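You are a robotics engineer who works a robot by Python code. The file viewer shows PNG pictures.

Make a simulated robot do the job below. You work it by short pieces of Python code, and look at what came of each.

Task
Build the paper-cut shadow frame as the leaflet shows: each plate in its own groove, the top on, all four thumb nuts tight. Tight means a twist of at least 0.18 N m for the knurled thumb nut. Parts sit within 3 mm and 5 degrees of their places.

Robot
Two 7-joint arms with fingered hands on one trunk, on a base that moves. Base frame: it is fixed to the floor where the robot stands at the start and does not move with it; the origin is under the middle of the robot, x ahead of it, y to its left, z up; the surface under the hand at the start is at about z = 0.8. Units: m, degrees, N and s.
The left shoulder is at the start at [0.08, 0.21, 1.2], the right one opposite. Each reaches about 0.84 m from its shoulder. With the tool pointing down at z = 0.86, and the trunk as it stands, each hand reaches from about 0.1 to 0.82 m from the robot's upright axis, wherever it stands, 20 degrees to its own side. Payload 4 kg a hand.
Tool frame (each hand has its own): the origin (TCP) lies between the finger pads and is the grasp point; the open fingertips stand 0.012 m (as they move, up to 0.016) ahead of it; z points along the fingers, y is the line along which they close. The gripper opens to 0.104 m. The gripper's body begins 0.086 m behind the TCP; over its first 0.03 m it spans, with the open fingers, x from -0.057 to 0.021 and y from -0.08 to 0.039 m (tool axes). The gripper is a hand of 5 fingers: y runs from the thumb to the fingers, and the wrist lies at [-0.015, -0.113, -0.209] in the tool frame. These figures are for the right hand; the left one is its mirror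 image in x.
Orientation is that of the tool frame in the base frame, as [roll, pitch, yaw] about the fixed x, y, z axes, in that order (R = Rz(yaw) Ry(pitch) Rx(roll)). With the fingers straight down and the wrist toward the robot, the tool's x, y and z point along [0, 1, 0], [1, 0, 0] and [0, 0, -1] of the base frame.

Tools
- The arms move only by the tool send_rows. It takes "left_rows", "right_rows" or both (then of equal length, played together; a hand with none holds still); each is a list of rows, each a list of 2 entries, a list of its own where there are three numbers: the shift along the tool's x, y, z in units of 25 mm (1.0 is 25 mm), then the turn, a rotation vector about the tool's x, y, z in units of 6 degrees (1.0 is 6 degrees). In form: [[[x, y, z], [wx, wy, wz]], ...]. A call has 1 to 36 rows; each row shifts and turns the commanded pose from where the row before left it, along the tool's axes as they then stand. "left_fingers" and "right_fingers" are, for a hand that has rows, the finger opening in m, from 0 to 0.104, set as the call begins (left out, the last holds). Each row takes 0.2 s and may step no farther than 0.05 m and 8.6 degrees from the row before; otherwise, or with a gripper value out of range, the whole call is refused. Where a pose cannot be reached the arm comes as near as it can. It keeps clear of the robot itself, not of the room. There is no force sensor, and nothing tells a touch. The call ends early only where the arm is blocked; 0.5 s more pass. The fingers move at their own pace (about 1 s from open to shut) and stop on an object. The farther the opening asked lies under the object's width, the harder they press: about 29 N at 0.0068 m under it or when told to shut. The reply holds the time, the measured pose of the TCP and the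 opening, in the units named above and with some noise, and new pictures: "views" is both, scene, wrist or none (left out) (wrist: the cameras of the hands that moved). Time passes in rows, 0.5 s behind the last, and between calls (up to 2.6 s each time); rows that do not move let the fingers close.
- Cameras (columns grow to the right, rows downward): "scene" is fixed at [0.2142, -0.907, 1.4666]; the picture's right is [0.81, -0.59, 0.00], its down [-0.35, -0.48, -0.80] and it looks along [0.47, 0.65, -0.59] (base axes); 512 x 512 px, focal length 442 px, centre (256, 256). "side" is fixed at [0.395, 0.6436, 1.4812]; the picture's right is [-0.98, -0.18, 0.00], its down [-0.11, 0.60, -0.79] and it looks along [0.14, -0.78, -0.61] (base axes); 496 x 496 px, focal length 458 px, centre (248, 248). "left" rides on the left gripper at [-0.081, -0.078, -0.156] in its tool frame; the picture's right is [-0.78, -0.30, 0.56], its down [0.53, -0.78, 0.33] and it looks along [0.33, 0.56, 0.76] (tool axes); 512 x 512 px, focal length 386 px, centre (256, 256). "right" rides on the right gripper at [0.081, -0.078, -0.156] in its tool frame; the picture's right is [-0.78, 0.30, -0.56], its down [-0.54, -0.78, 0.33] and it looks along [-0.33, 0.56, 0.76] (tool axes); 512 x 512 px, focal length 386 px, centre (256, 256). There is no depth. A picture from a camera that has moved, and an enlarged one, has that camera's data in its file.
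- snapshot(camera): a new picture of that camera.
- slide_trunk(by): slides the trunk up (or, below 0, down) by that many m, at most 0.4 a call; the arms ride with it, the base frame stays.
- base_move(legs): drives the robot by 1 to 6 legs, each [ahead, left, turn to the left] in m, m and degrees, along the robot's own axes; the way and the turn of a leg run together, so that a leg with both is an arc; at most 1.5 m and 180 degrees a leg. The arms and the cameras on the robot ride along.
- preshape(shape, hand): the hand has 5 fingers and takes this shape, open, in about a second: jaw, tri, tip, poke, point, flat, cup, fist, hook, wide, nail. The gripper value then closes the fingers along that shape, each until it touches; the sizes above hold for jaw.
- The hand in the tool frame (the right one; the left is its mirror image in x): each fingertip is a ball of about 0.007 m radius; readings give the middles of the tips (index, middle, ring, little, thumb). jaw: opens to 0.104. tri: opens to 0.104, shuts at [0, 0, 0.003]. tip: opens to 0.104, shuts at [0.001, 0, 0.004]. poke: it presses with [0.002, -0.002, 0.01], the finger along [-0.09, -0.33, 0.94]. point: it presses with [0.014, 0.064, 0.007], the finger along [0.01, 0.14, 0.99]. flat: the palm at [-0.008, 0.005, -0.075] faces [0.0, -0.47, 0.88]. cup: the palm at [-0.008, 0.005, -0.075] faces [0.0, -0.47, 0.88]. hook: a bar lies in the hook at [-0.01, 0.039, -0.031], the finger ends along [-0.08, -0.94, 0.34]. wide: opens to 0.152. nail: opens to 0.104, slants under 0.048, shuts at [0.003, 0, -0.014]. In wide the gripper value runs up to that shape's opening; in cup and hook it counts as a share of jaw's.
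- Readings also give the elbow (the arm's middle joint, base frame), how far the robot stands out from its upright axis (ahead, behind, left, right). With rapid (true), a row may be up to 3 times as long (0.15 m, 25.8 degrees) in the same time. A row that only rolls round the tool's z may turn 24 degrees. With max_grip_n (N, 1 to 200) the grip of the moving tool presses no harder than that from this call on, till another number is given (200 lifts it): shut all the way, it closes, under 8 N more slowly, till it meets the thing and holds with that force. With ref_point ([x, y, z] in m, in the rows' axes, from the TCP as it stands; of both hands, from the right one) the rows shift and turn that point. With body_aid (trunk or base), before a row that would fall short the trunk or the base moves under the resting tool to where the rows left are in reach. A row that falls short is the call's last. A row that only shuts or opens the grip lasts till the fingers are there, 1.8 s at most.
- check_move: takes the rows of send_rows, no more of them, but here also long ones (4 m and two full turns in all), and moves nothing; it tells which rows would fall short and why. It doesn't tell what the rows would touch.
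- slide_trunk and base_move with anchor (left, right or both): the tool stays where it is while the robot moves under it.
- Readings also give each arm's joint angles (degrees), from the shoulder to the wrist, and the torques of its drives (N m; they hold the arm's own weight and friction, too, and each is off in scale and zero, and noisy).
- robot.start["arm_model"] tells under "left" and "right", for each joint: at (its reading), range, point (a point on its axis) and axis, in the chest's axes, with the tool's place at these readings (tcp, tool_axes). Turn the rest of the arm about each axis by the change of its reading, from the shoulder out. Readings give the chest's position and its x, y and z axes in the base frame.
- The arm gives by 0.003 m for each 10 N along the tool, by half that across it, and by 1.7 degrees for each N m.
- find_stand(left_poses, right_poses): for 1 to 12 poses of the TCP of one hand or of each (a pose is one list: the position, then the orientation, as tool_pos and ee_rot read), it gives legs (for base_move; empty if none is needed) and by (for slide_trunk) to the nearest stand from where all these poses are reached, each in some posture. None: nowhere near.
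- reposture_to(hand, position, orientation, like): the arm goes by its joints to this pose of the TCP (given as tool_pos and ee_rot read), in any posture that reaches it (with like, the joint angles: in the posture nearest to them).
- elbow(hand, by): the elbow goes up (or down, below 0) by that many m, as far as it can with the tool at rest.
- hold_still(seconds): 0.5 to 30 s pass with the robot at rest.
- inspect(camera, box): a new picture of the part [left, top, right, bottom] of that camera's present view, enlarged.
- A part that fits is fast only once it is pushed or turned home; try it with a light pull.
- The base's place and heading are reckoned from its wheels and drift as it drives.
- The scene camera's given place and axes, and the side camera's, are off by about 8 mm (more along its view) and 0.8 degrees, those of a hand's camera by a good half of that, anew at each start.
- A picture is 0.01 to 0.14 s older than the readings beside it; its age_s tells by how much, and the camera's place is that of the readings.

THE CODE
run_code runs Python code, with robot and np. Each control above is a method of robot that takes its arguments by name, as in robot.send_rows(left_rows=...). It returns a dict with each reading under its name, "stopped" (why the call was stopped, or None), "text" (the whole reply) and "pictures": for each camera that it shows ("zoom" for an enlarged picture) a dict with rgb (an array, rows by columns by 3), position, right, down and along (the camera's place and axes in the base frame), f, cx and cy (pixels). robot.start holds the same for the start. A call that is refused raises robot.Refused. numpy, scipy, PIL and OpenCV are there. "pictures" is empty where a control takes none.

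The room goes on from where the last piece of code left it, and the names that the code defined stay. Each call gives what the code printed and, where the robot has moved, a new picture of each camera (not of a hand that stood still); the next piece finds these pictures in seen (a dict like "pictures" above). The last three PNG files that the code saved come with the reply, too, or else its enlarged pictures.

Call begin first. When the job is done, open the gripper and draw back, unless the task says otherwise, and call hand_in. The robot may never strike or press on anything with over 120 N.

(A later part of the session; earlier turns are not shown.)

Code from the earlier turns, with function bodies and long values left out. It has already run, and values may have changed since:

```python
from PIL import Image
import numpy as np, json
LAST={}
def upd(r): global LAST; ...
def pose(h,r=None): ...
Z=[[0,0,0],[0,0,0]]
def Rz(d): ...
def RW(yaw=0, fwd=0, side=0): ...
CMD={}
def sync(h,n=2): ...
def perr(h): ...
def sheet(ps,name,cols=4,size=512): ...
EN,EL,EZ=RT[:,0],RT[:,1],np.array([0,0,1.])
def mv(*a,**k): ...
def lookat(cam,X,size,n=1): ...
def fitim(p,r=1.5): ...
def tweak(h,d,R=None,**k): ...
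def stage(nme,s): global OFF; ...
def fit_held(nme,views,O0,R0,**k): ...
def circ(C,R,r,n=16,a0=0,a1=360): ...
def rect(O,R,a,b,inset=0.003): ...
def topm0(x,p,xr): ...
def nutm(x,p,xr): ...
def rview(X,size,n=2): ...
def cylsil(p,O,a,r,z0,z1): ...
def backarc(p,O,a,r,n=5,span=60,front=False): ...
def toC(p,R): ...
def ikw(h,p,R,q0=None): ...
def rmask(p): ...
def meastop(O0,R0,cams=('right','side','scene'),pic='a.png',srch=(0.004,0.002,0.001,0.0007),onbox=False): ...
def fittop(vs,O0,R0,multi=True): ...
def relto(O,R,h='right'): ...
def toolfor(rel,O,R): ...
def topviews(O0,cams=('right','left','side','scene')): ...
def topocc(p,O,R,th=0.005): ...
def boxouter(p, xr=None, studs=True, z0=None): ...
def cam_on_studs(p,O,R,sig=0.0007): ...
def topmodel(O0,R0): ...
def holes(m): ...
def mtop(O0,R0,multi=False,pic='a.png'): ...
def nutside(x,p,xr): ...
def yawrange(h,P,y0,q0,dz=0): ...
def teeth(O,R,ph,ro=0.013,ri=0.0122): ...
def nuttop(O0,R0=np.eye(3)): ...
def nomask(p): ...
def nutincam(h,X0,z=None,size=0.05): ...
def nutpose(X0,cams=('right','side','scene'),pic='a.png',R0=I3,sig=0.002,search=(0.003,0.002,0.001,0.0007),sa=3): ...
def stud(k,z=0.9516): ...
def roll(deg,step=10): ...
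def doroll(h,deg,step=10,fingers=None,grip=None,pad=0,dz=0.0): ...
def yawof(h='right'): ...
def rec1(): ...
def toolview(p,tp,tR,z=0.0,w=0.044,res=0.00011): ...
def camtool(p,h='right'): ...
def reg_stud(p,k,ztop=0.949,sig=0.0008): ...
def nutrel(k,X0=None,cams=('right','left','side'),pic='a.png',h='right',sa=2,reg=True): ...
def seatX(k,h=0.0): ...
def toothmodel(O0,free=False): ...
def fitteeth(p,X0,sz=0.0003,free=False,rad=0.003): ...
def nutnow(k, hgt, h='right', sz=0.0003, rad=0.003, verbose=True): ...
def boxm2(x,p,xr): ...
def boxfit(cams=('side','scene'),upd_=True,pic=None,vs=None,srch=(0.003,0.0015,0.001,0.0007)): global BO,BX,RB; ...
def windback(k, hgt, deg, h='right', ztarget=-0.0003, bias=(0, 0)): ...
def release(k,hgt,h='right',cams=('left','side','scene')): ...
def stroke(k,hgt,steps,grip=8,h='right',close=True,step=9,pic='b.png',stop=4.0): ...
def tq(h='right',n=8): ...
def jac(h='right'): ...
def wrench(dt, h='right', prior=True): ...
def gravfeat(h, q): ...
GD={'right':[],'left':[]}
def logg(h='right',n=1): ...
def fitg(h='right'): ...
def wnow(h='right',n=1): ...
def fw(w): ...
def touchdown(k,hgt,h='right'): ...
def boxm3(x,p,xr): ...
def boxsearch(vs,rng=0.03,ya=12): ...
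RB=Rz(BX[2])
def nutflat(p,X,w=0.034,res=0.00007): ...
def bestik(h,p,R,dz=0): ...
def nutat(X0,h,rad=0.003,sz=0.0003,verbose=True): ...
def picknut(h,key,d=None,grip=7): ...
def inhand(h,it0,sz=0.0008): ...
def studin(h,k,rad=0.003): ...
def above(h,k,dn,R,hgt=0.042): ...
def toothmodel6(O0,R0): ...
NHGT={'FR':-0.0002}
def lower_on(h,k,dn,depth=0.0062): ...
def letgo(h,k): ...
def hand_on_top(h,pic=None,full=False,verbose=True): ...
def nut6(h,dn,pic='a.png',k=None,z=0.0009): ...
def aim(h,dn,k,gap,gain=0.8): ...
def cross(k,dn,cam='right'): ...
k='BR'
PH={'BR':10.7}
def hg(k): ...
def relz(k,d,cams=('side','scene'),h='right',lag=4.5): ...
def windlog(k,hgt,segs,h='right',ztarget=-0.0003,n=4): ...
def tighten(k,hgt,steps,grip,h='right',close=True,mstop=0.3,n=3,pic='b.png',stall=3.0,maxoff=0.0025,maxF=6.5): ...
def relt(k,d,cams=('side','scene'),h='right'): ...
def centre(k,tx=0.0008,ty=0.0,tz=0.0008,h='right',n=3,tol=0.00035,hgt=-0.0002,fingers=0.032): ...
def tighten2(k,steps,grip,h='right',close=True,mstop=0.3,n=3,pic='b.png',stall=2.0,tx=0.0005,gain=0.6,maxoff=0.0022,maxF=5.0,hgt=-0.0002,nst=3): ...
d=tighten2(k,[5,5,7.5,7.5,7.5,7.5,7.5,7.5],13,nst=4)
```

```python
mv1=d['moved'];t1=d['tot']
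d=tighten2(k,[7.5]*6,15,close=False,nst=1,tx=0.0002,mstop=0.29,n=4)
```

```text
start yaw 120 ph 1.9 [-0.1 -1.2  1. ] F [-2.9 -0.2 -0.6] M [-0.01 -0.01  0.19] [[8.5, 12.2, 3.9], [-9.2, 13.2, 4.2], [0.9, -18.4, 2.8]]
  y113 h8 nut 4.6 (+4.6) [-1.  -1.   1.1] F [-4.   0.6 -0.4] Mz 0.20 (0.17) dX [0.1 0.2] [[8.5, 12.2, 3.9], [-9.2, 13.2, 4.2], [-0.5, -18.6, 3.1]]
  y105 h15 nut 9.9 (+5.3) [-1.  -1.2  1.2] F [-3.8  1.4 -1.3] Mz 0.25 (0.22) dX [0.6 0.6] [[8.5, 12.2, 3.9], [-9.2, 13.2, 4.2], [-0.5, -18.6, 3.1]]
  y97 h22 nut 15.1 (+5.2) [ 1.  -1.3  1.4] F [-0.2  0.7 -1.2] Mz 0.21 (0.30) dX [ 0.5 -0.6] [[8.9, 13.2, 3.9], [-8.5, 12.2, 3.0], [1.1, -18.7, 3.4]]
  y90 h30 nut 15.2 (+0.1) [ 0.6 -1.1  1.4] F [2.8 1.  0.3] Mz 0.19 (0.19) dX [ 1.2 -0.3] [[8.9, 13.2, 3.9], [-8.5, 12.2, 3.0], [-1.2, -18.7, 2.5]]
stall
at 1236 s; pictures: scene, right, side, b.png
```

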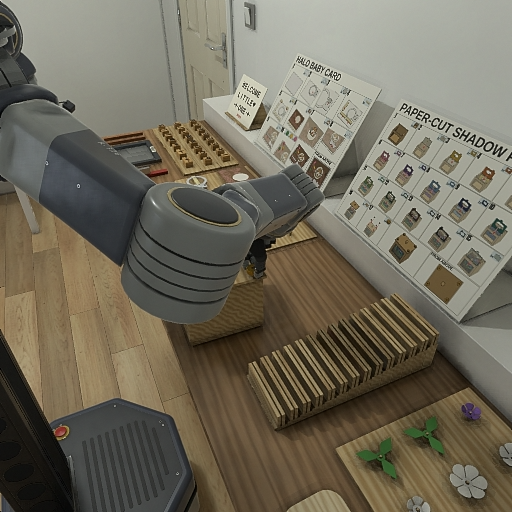

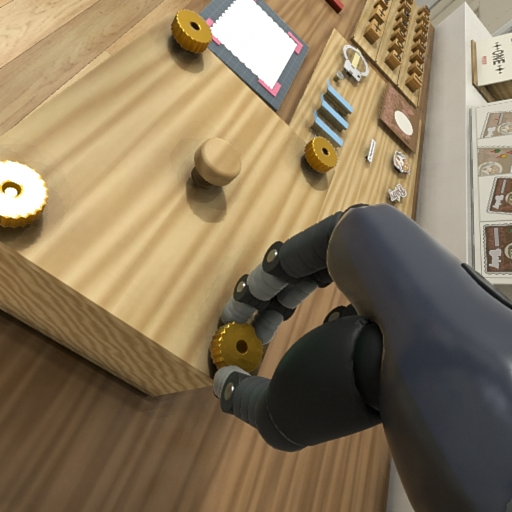

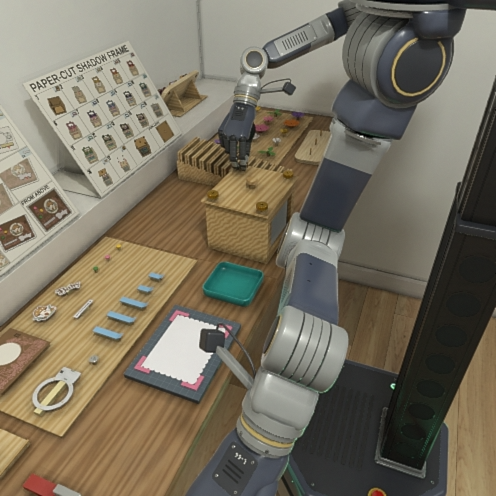

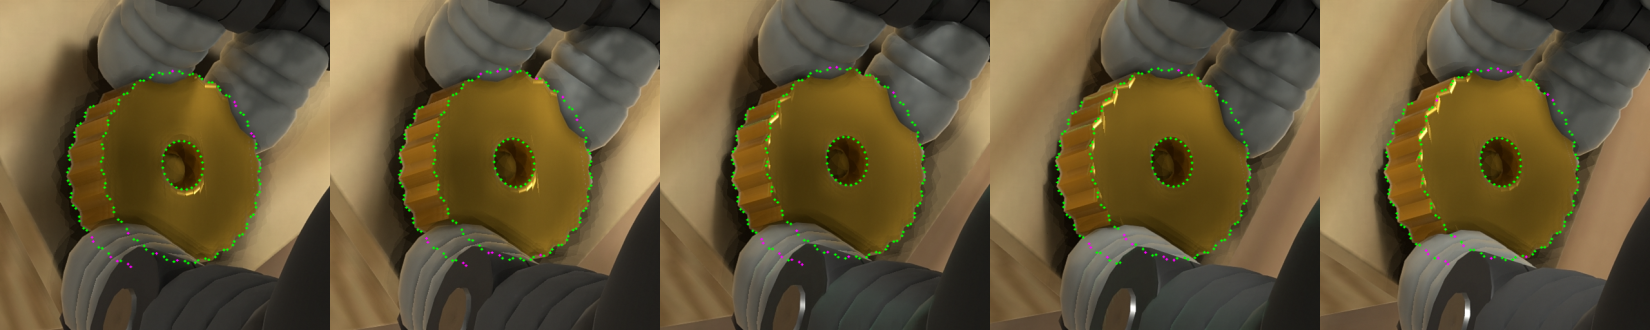

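```python
A1=tq('right',8).mean(0)
d['moved']+=mv1;d['tot']+=t1
e,m=relt(k,d)
A0=tq('right',8).mean(0)
print(np.round(A1-A0,3),fw(wrench(A1-A0)))
logg('right',3)
doroll('right',-40,12,fingers=0.04,dz=-0.001);logg('right',4)
doroll('right',-35,12);logg('right',4);fitg('right')
d=centre(k,0.0010,-0.0010,0.0008,n=4)
print(fw(wnow('right',3)))
```

```text
yaw 90 nut in tool [-0.8 -1.4  1.6] box [ 0.8 -1.3] phase 2.5 (149, 154) tq [-0.02, 10.61, 4.63, 2.14, 0.76, 0.34, 0.0] w 0.0386
turned 42.0 (hand 85.0), total 1181.0 free F [-0.1 -0.   0. ] M [-0.02  0.01 -0.01]
yaw 90 nut-seat [ 0.4 -0.   0.1] n [-0.  -0.2] inhand [-1.4 -2.8  1.1] [31, 72] tcp [-1.2  2.7  1.2] tq [0.73, 0.38, -0.02] w 0.0386
[-0.241 -0.893 -0.876  0.751  0.375 -0.441  0.285] F [2.8 0.8 0.5] M [0.01 0.   0.22]
grav resid [0.114 0.131 0.079 0.1   0.023 0.023 0.017]
   centre [ 2.7 -0.8  1.7]
   centre [ 0.6 -0.5  1.7]
   centre [ 0.7 -1.   1.3]
   centre [ 0.6 -0.8  1.2]
F [ 0. -0.  0.] M [-0.01 -0.01 -0.01]
at 1256 s; pictures: scene, right, side, a.png
```

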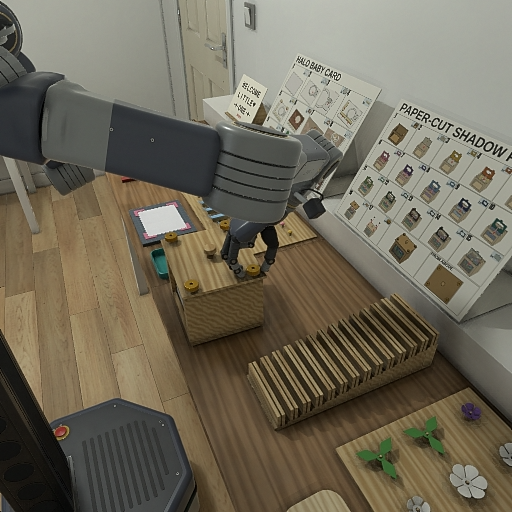

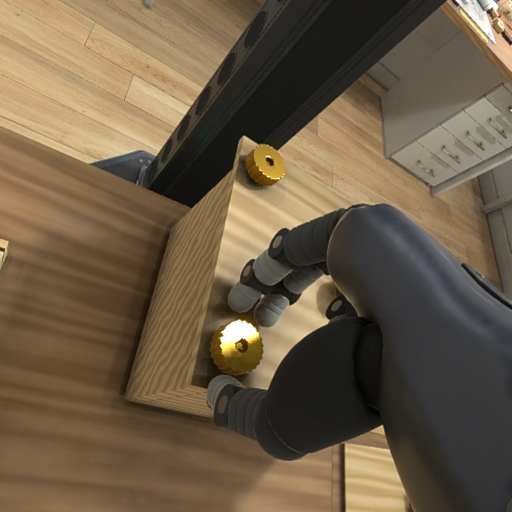

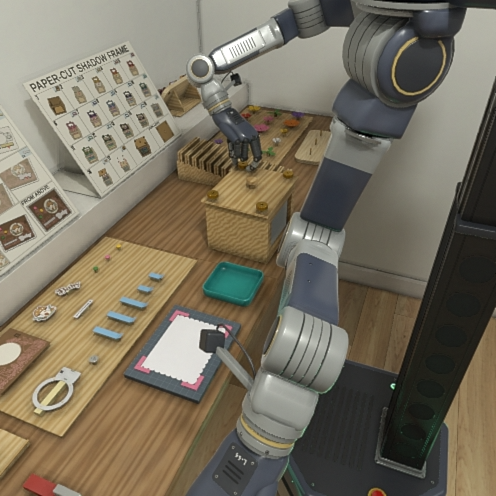

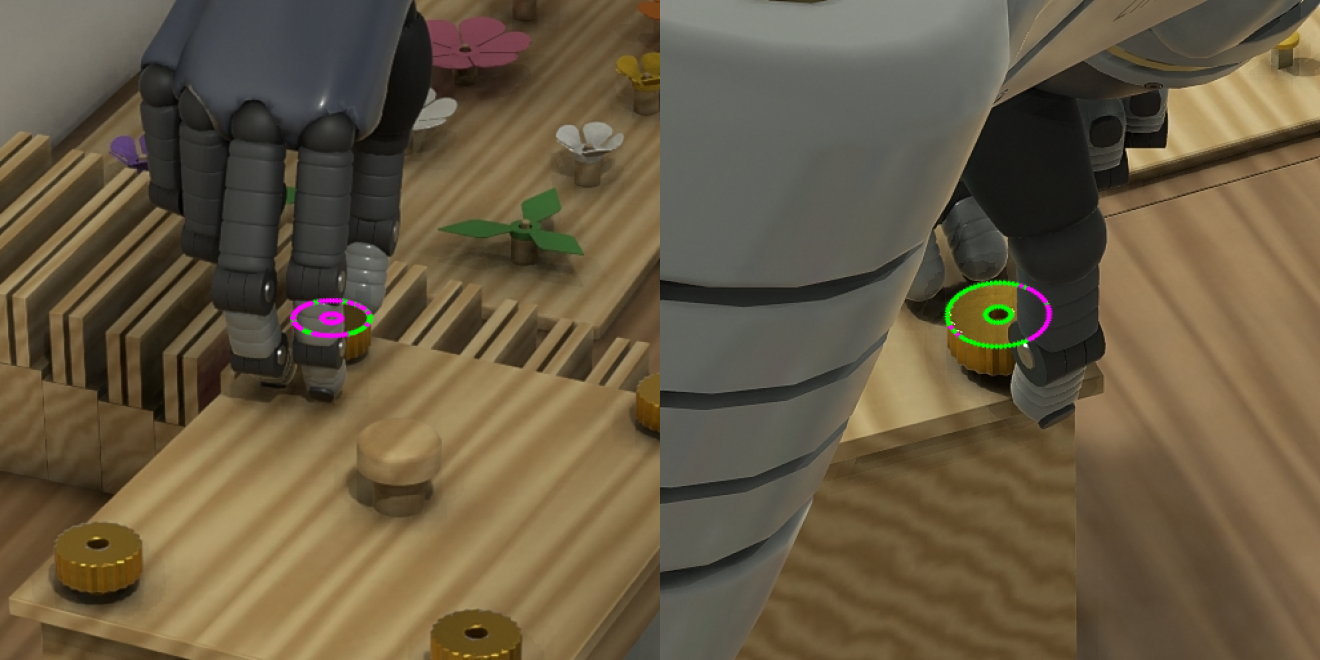

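```python
d=tighten2(k,[5,5,5,5,6,6,6,6,6],17,nst=6,tx=0.0005,gain=0.8,mstop=0.29,n=3,maxF=5.2)
```

```text
start yaw 164 ph 2.4 [ 0.7 -1.1  0.9] F [-1.   0.2  1.2] M [-0.03 -0.01 -0.04] [[9.8, 13.6, 3.8], [-9.6, 11.7, 2.9], [1.8, -18.4, 3.0]]
  y159 h5 nut -0.1 (+-0.1) [ 0.5 -0.9  0.5] F [-2.4  0.3  2. ] Mz -0.06 (-0.07) dX [-0.4  0.2] [[9.7, 11.8, 3.8], [-9.6, 11.7, 2.9], [-1.2, -19.2, 1.5]]
  y154 h10 nut 0.0 (+0.2) [-0.1 -1.1  1.1] F [-3.1  0.6  2.6] Mz 0.02 (0.00) dX [0.6 0.4] [[8.9, 12.2, 3.7], [-8.0, 12.1, 4.1], [-0.9, -17.8, 2.9]]
  y150 h15 nut 1.0 (+1.0) [-0.4 -1.4  0.3] F [-3.1  0.8  1.7] Mz 0.15 (0.13) dX [-0.2 -0.3] [[8.9, 12.2, 3.7], [-8.9, 13.6, 4.8], [-2.3, -19.7, 2.8]]
  y145 h20 nut 2.9 (+1.9) [-1.  -1.   0.6] F [-3.  -0.4  1.6] Mz 0.23 (0.27) dX [0.3 0.2] [[8.9, 12.2, 3.7], [-8.9, 13.6, 4.8], [-1.2, -18.9, 1.5]]
  y139 h26 nut 4.7 (+1.8) [ 0.8 -1.5 -0.5] F [-1.6 -1.   1.2] Mz 0.22 (0.27) dX [ 0.8 -0.1] [[7.7, 13.2, 4.2], [-8.6, 12.4, 4.1], [0.8, -20.0, 2.5]]
  y133 h32 nut 4.9 (+0.1) [ 0.6 -1.1  0.6] F [1.6 0.5 1.8] Mz 0.23 (0.22) dX [0.4 0.1] [[7.7, 13.2, 4.2], [-8.6, 12.4, 4.1], [-1.1, -18.7, 3.4]]
  y127 h38 nut 5.2 (+0.3) [ 0.1 -1.   0.8] F [2.4 0.7 1.3] Mz 0.30 (0.35) dX [1.1 0.7] [[7.7, 13.2, 4.2], [-9.1, 12.8, 3.2], [-2.4, -19.8, 2.2]]
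stall
at 1270 s; pictures: scene, right, side, b.png
```

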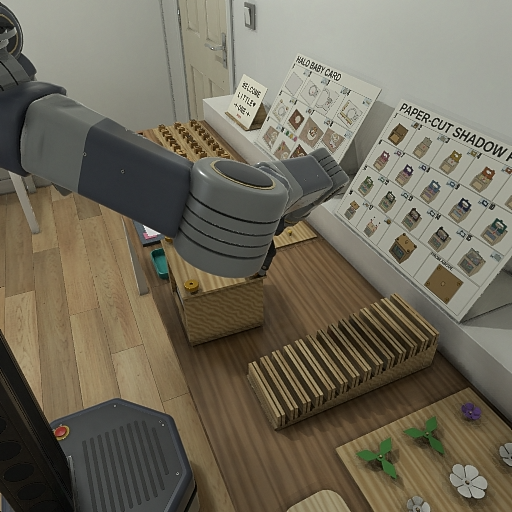

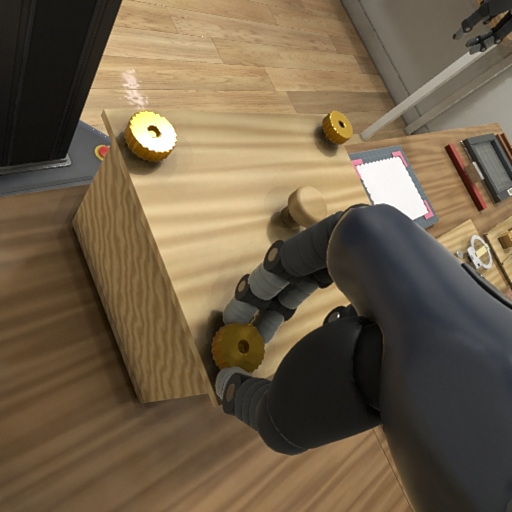

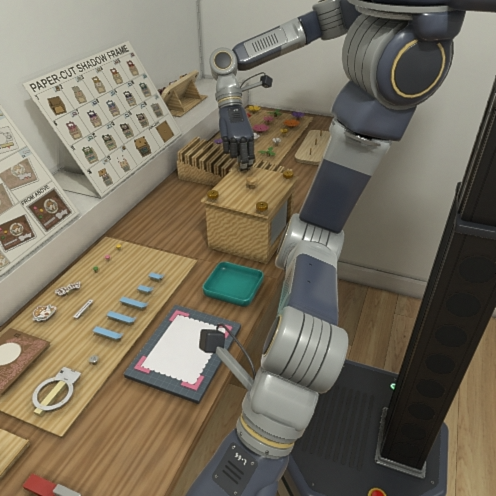

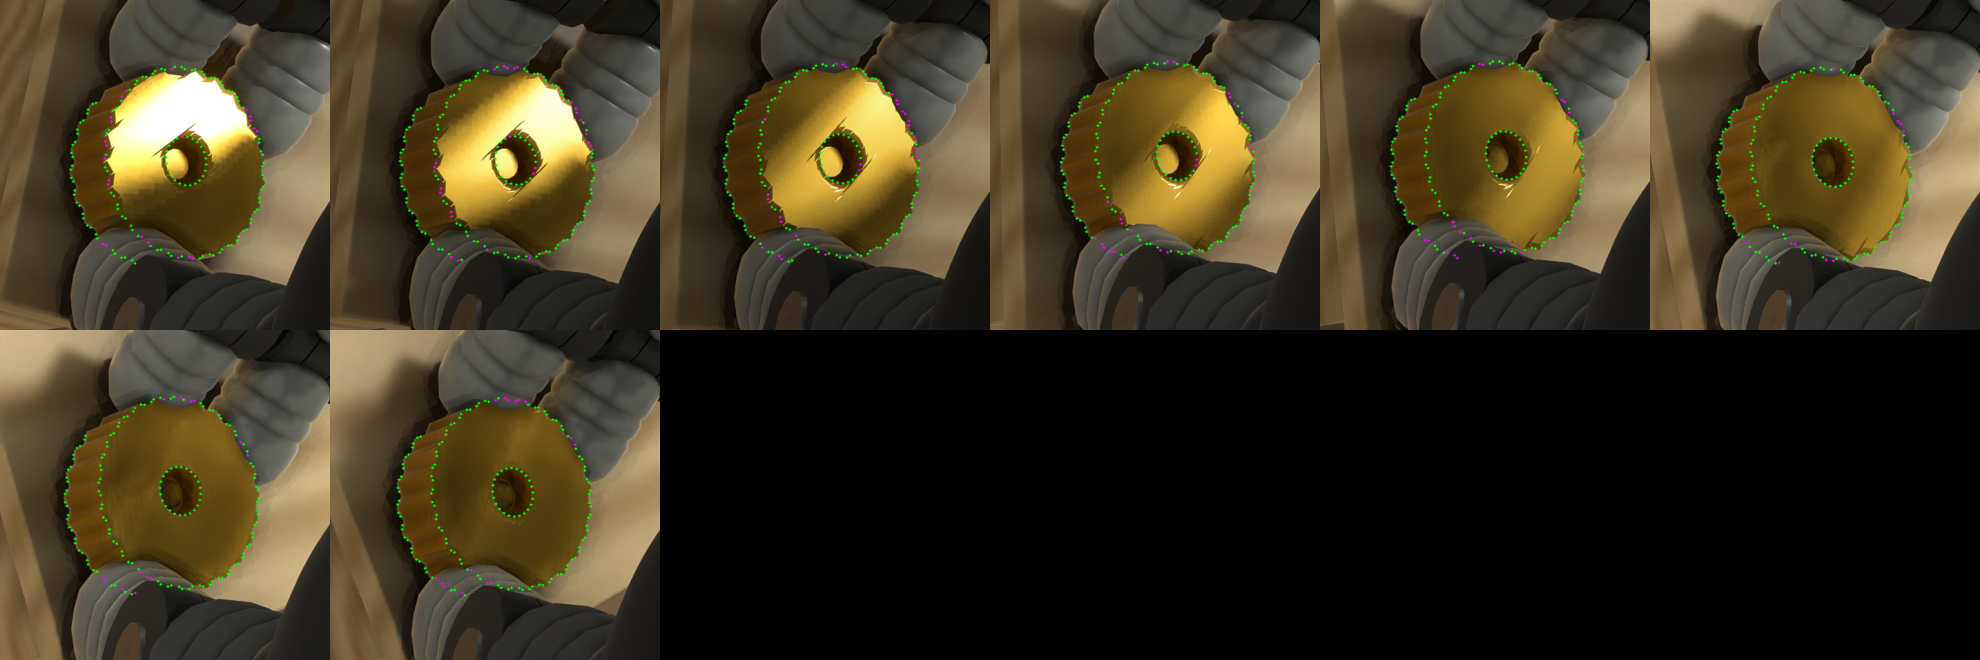

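```python
A1=tq('right',8).mean(0)
e,m=relt(k,d)
A0=tq('right',8).mean(0)
print(np.round(A1-A0,3),fw(wrench(A1-A0)))
tweak('right',[0,0,0.03],step=0.005,fingers=0.04)
p=nomask(lookat('right',seatX(k,-0.0002),0.05,1));d2=nutat(seatX(k,-0.0002),'right')
Image.fromarray(nutflat(p,d2['X'])).save('b.png')
x=boxfit(upd_=False)
```

```text
yaw 126 nut in tool [-0.2 -1.5 -0. ] box [ 1.1 -1. ] phase 13.0 (153, 154) tq [-0.34, 11.91, 4.0, 1.31, 0.74, -0.03, -0.03] w 0.0438
turned 4.5 (hand 38.0), total 1185.5 free F [ 0.2 -0.2  1.5] M [-0.   -0.01 -0.03]
yaw 126 nut-seat [ 0.6 -1.  -0.6] n [ 0.1 -0. ] inhand [ 0.4 -2.8  0.6] [41, 9] tcp [-0.9  1.4  0. ] tq [0.66, -0.03, -0.07] w 0.0414
[ 0.526 -0.169 -0.639 -0.057  0.139 -0.35   0.284] F [ 2.1  0.3 -0.3] M [-0.02 -0.01  0.27]
nut in tool [-0.8 -1.  29.9] vs map [-0.3  1.1 -0.1] phase 13.0 (152, 154) w 0.0414 perr [1.  0.6 3. ]
box shift [ 0.2 -0.5] yaw -0.1 [(68, 100), (88, 100)] [0.06 0.13 0.06]
at 1283 s; pictures: scene, right, side, a.png, b.png
```

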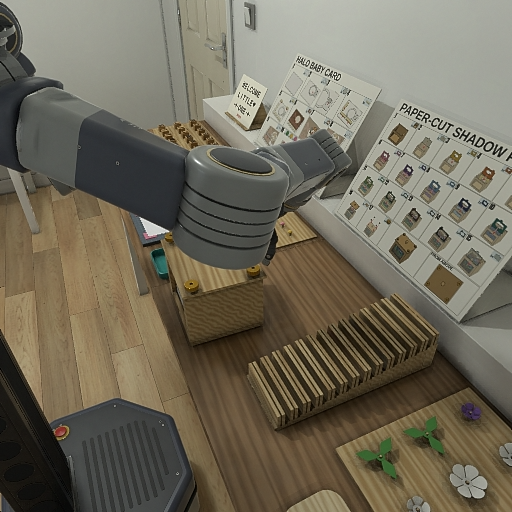

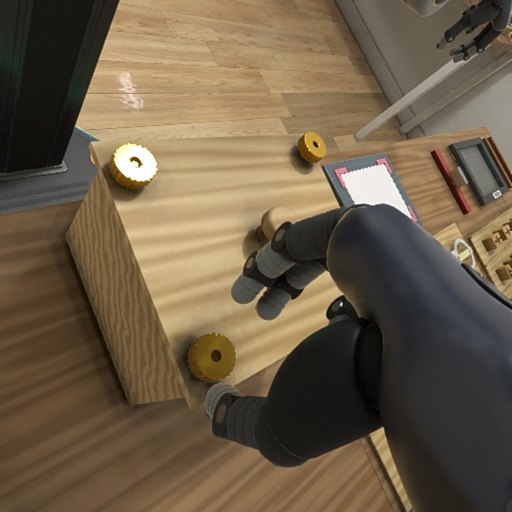

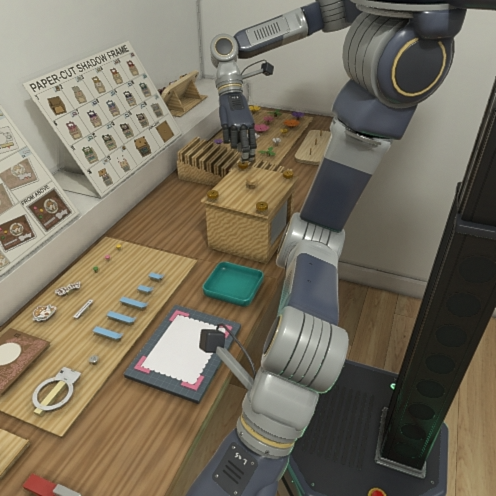

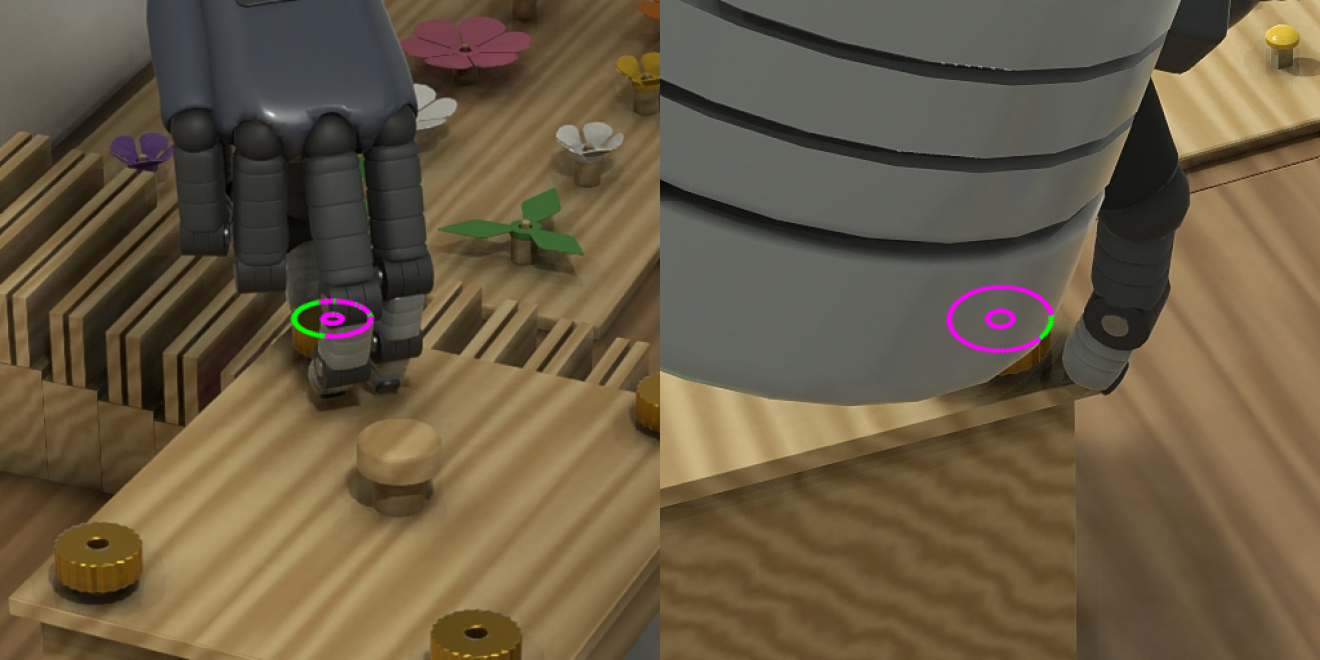

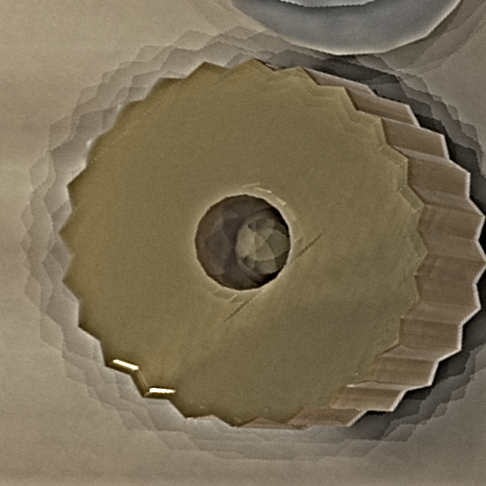

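```python
NHGT['BR']=-0.0002
k='BL'
X=seatX(k,0.0028)
mv('right',(seatX('BR',0.0028)+EZ*0.04,RW(110)),fingers=0.04)
mv('right',(X+EZ*0.04,RW(90)),fingers=0.04)
print(LAST['right_joint angles'],LAST['right_elbow'],LAST['chest position'])
for a in (-115,110):
    n=int(abs(a)/10)+1
    print(a,robot.check_move(right_rows=[[[0,0,0],[0,0,a/n/6]]]*n)['text'][:400])
d=nutnow(k,0.0028)
```

```text
[28.8, 80.1, -105.9, 88.4, 105.0, -43.2, -42.0] [0.4556, -0.5623, 1.2927] [0.201, -0.1382, 1.3358]
-115 every row is in reach
right fingertips at the last pose, as now bent (base frame): [[0.601, -0.225, 0.997], [0.596, -0.208, 0.997], [0.625, -0.184, 1.056], [0.623, -0.173, 1.063], [0.652, -0.202, 0.998]]
110 every row is in reach
right fingertips at the last pose, as now bent (base frame): [[0.653, -0.215, 0.997], [0.645, -0.231, 0.997], [0.606, -0.228, 1.056], [0.6, -0.237, 1.063], [0.601, -0.195, 0.998]]
yaw 91 nut in tool [-0.8 -1.  43.8] box [ 0.7 -0.9] phase 3.8 (153, 154) tq [0.17, 11.13, 5.23, 2.08, 0.55, 0.72, -0.03] w 0.0414
at 1286 s; pictures: scene, right, side, 5067_zoom.png
```

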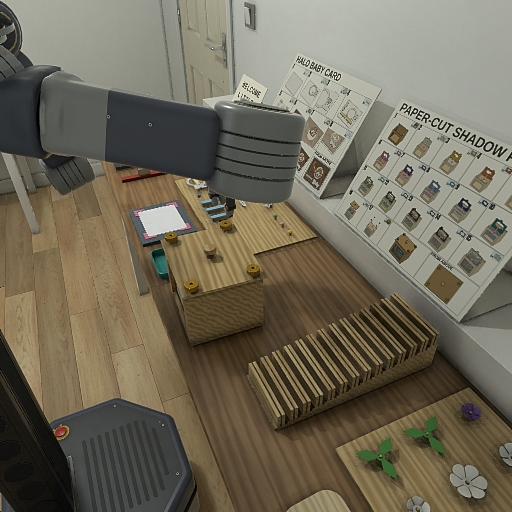

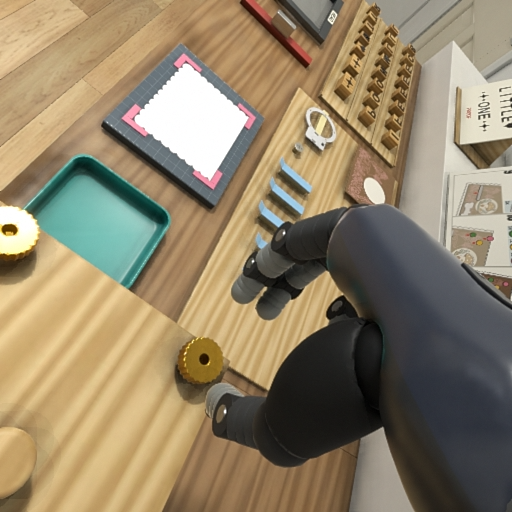

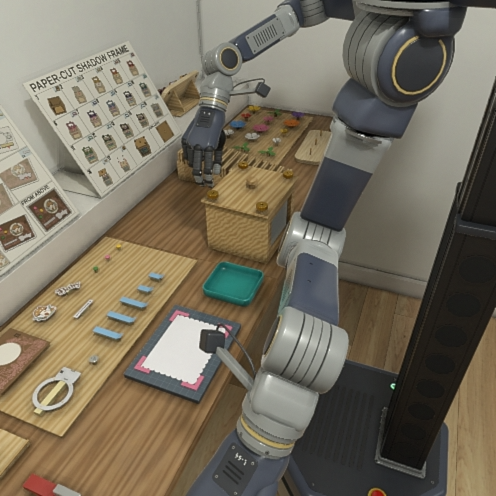

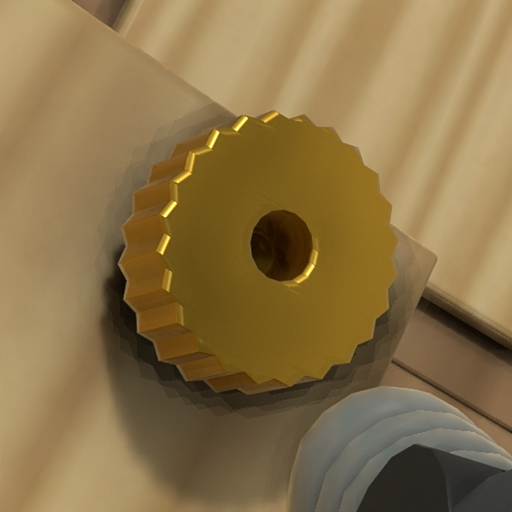

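```python
sync('right')
mv('right',(X+EZ*0.024,RW(90)),fingers=0.04)
GD['right']=[];logg('right',4)
for i in range(5):
    doroll('right',-21,8); logg('right',4); print(round(yawof('right')),LAST['right_joint angles'],perr('right')[0],LAST['chest position'])
d=nutnow(k,0.0028)
```

```text
110 [24.1, 74.9, -101.9, 76.7, 113.4, -57.5, -69.8] [-0.9 -1.3 -0.7] [0.2007, -0.1373, 1.3372]
132 [16.4, 74.6, -98.6, 65.9, 117.4, -72.7, -90.4] [-0.8 -0.5  0.4] [0.2008, -0.1372, 1.3367]
153 [7.5, 75.5, -97.6, 55.4, 118.2, -86.1, -108.6] [-0.9  0.1  0.8] [0.2015, -0.1373, 1.3349]
174 [-0.6, 76.6, -98.8, 47.5, 116.1, -96.2, -126.4] [-1.1 -0.8  0.1] [0.2024, -0.1377, 1.3358]
-165 [-7.7, 78.1, -101.8, 43.0, 112.3, -103.2, -143.4] [-0.5 -1.1 -0. ] [0.2015, -0.1377, 1.335]
yaw -165 nut in tool [-1.8 -0.2 23.6] box [-0.4  1.7] phase 4.0 (140, 154) tq [-0.2, 15.37, 2.93, 0.41, 0.62, -0.6, -0.02] w 0.0414
at 1303 s; pictures: scene, right, side, 5096_zoom.png
```

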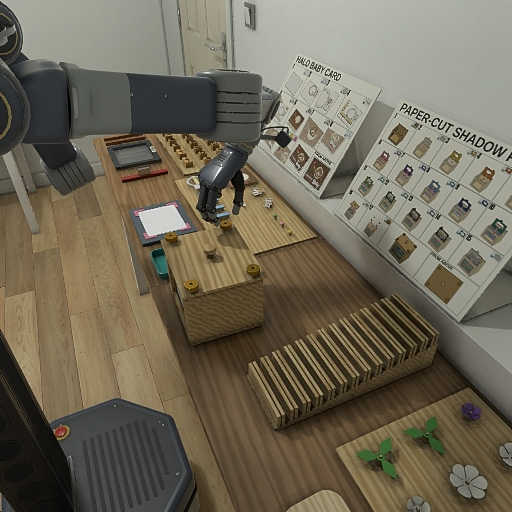

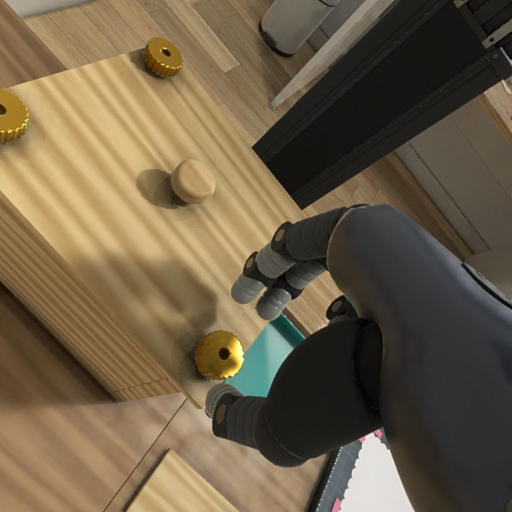

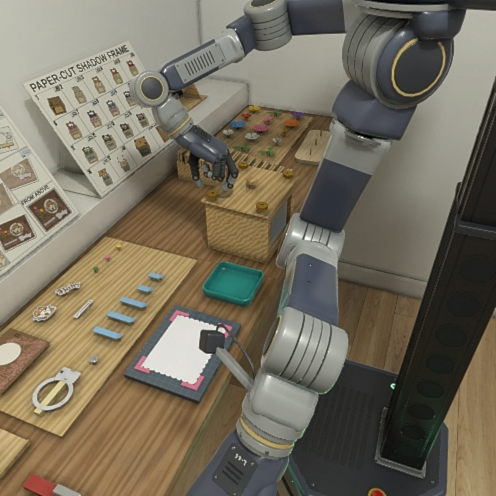

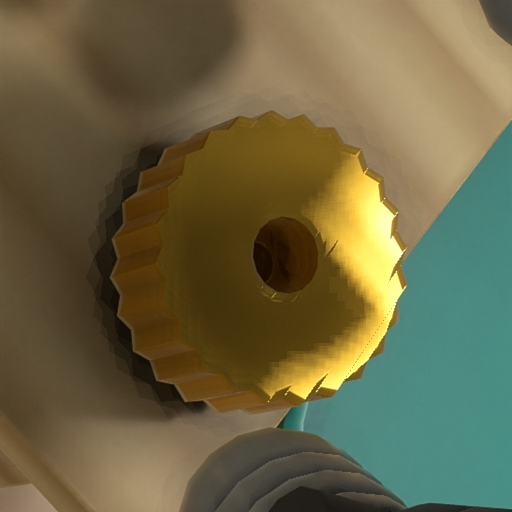

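```python
tweak('right',np.r_[d['off'][:2]*0.8,-0.020],step=0.005)
d=centre(k,0.0002,0.0,0.0,hgt=0.0028,n=3);logg('right',3)
m=nutrel(k,seatX(k,0.0028),cams=('side','scene'),reg=False,sa=0.3,pic=None)
PH[k]=d['ph']
d=stroke(k,0.0028,[22.5,37.5,52.5,52.5,52.5],stop=5.5)
print(LAST['right_joint angles'],LAST['right_elbow'])
e,m=relz(k,d)
```

```text
centre [-0.7 -0.5  3.5]
   centre [ 0.2 -0.   0.1]
yaw -165 nut-seat [ 0.5 -0.1  3.1] n [-0.1 -0. ] inhand [ 0.9 -0.7 -0.5] [76, 86] tcp [-0.5  0.5  2.6] tq [0.6, -0.62, 0.01] w 0.0326
yaw -165 nut in tool [ 0.3 -0.1 -0.1] box [ 0.1 -0.3] phase 3.9 (152, 154) tq [-0.14, 15.59, 2.69, 0.54, 0.54, -0.63, -0.01] w 0.0188
  yaw 172 turned 22.5: lag 6.3, moved 1.2 (mod 15) it [ 0.2 -0.   0.4] 138 [0.4, 15.02, 3.66, 1.37, 0.95, -0.76, 0.13] 0.0185
[-1.6, 74.2, -99.1, 45.0, 114.9, -94.4, -127.0] [0.5213, -0.4223, 1.2576]
yaw 172 nut in tool [ 0.2 -0.   0.9] box [-0.  -0.2] phase 2.3 (144, 154) tq [-0.4, 14.72, 3.14, 0.87, 0.75, -0.46, -0.03] w 0.0389
turned 16.6 (hand 22.5), total 16.6
yaw 172 nut-seat [ 0.3 -0.2  3.1] n [-0.  -0.1] inhand [ 1.7 -0.4  0.8] [58, 84] tcp [0.1 1.6 3.9] tq [0.75, -0.46, -0.03] w 0.0389
at 1311 s; pictures: scene, right, side, b.png, a.png
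```

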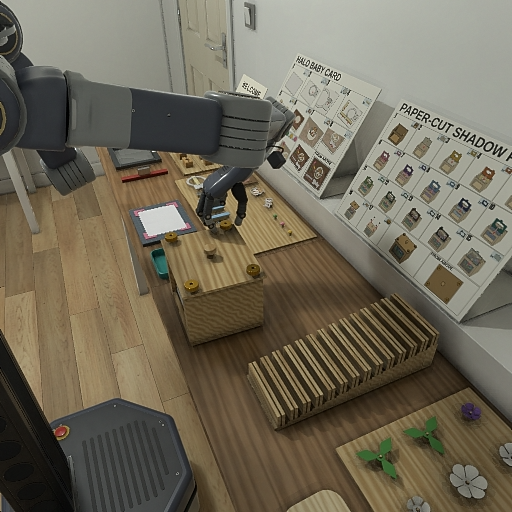

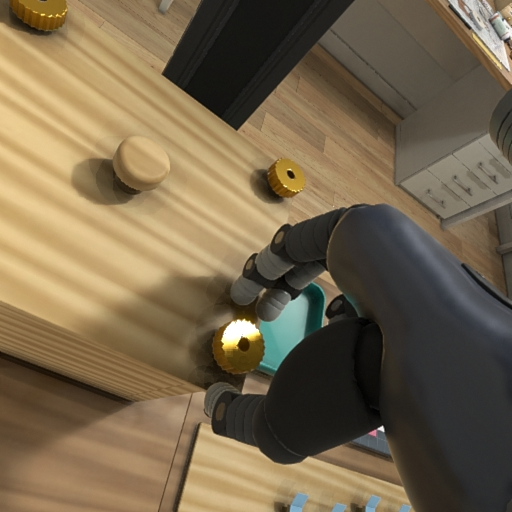

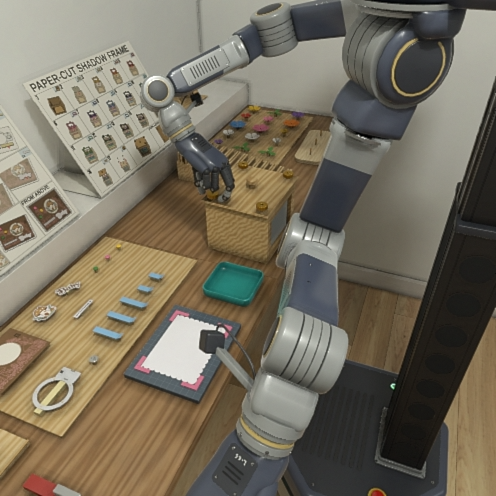

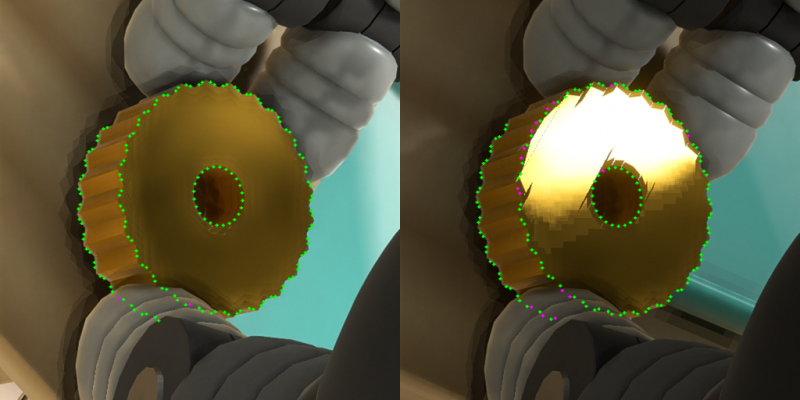

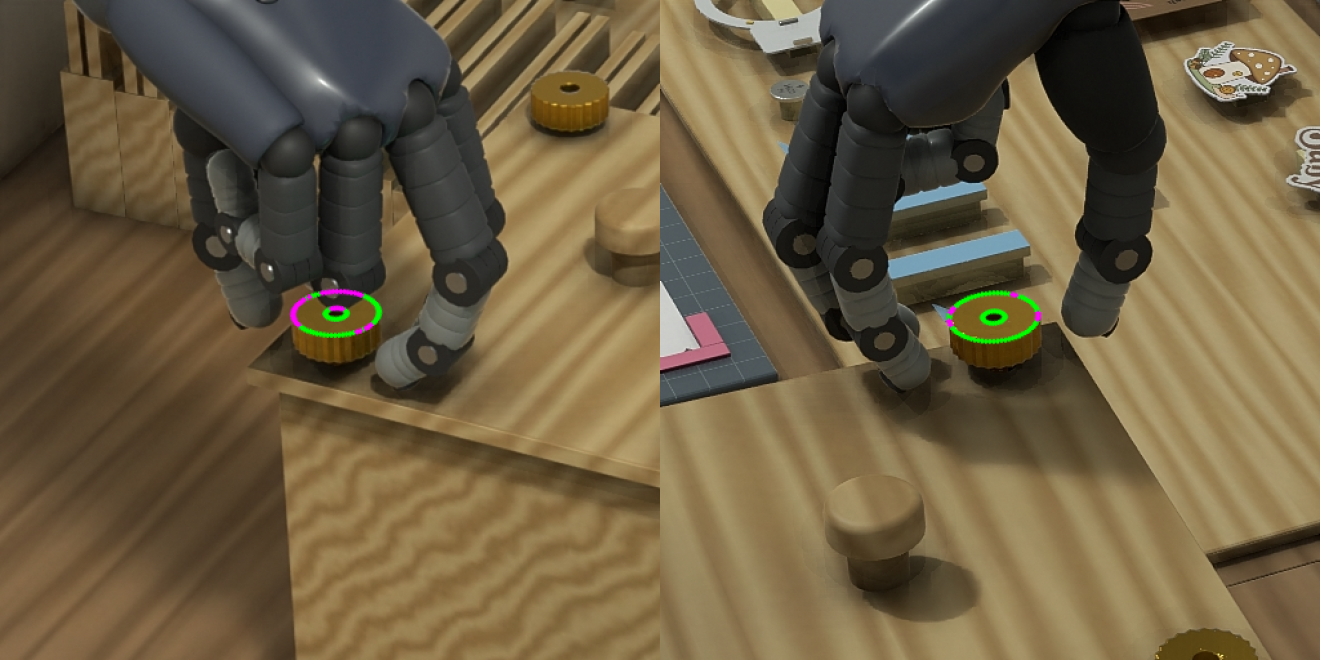

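```python
d=centre(k,0.0002,0.0,0.0,hgt=0.0028,n=2)
d=stroke(k,0.0028,[10,10,22.5,52.5,52.5,45],stop=6.5)
print(LAST['right_joint angles'],LAST['right_elbow'])
e,m=relz(k,d)
```

```text
centre [ 0.2 -0.   0.9]
   centre [-0.3 -0.5  0.5]
yaw 172 nut in tool [-0.1 -0.2  0.6] box [0.2 0.1] phase 2.3 (140, 154) tq [-0.31, 14.61, 3.05, 1.13, 0.8, -0.67, 0.02] w 0.017
  yaw 162 turned 10.0: lag 5.7, moved 4.3 (mod 15) it [-0.3 -0.2  0.5] 145 [-0.23, 14.22, 3.75, 1.73, 1.07, -0.64, 0.06] 0.0174
  yaw 152 turned 10.0: lag -2.5, moved -2.5 (mod 15) it [-0.1 -0.3  0.2] 145 [-0.1, 13.79, 4.04, 1.82, 0.99, -0.34, 0.05] 0.0178
  yaw 129 turned 22.5: lag 0.6, moved 6.9 (mod 15) it [-0.3 -0.2  0.2] 147 [-0.23, 13.01, 4.13, 2.34, 1.22, -0.56, 0.08] 0.0178
  yaw 77 turned 52.5: lag 0.3, moved 7.2 (mod 15) it [-0.1  0.2 -0.3] 133 [-0.26, 11.5, 4.6, 3.17, 0.52, 0.59, 0.17] 0.0185
  yaw 25 turned 52.5: lag -2.6, moved -4.9 (mod 15) it [0.5 0.6 0.5] 130 [-1.68, 8.36, 3.77, 4.42, 0.09, 0.58, 0.08] 0.0169
  yaw -20 turned 45.0: lag 1.4, moved -1.4 (mod 15) it [0.4 0.7 0.4] 134 [-1.8, 8.41, 3.09, 4.14, -0.05, 0.38, 0.08] 0.0171
[9.5, 51.3, -91.8, 94.3, 15.2, -100.0, 101.6] [0.4537, -0.459, 1.1472]
yaw -20 nut in tool [0.1 2.2 0.1] box [ 2.1 -0.6] phase 7.7 (142, 154) tq [0.01, 9.95, 3.49, 3.71, -0.69, -0.1, -0.01] w 0.0402
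turned 189.6 (hand 192.5), total 206.2
yaw -20 nut-seat [ 0.7 -0.2  1.8] n [-0.1  0. ] inhand [0.1 3.  0.6] [57, 5] tcp [-2.1  0.5  2.4] tq [-0.69, -0.1, -0.01] w 0.0402
at 1324 s; pictures: scene, right, side, b.png, a.png
```

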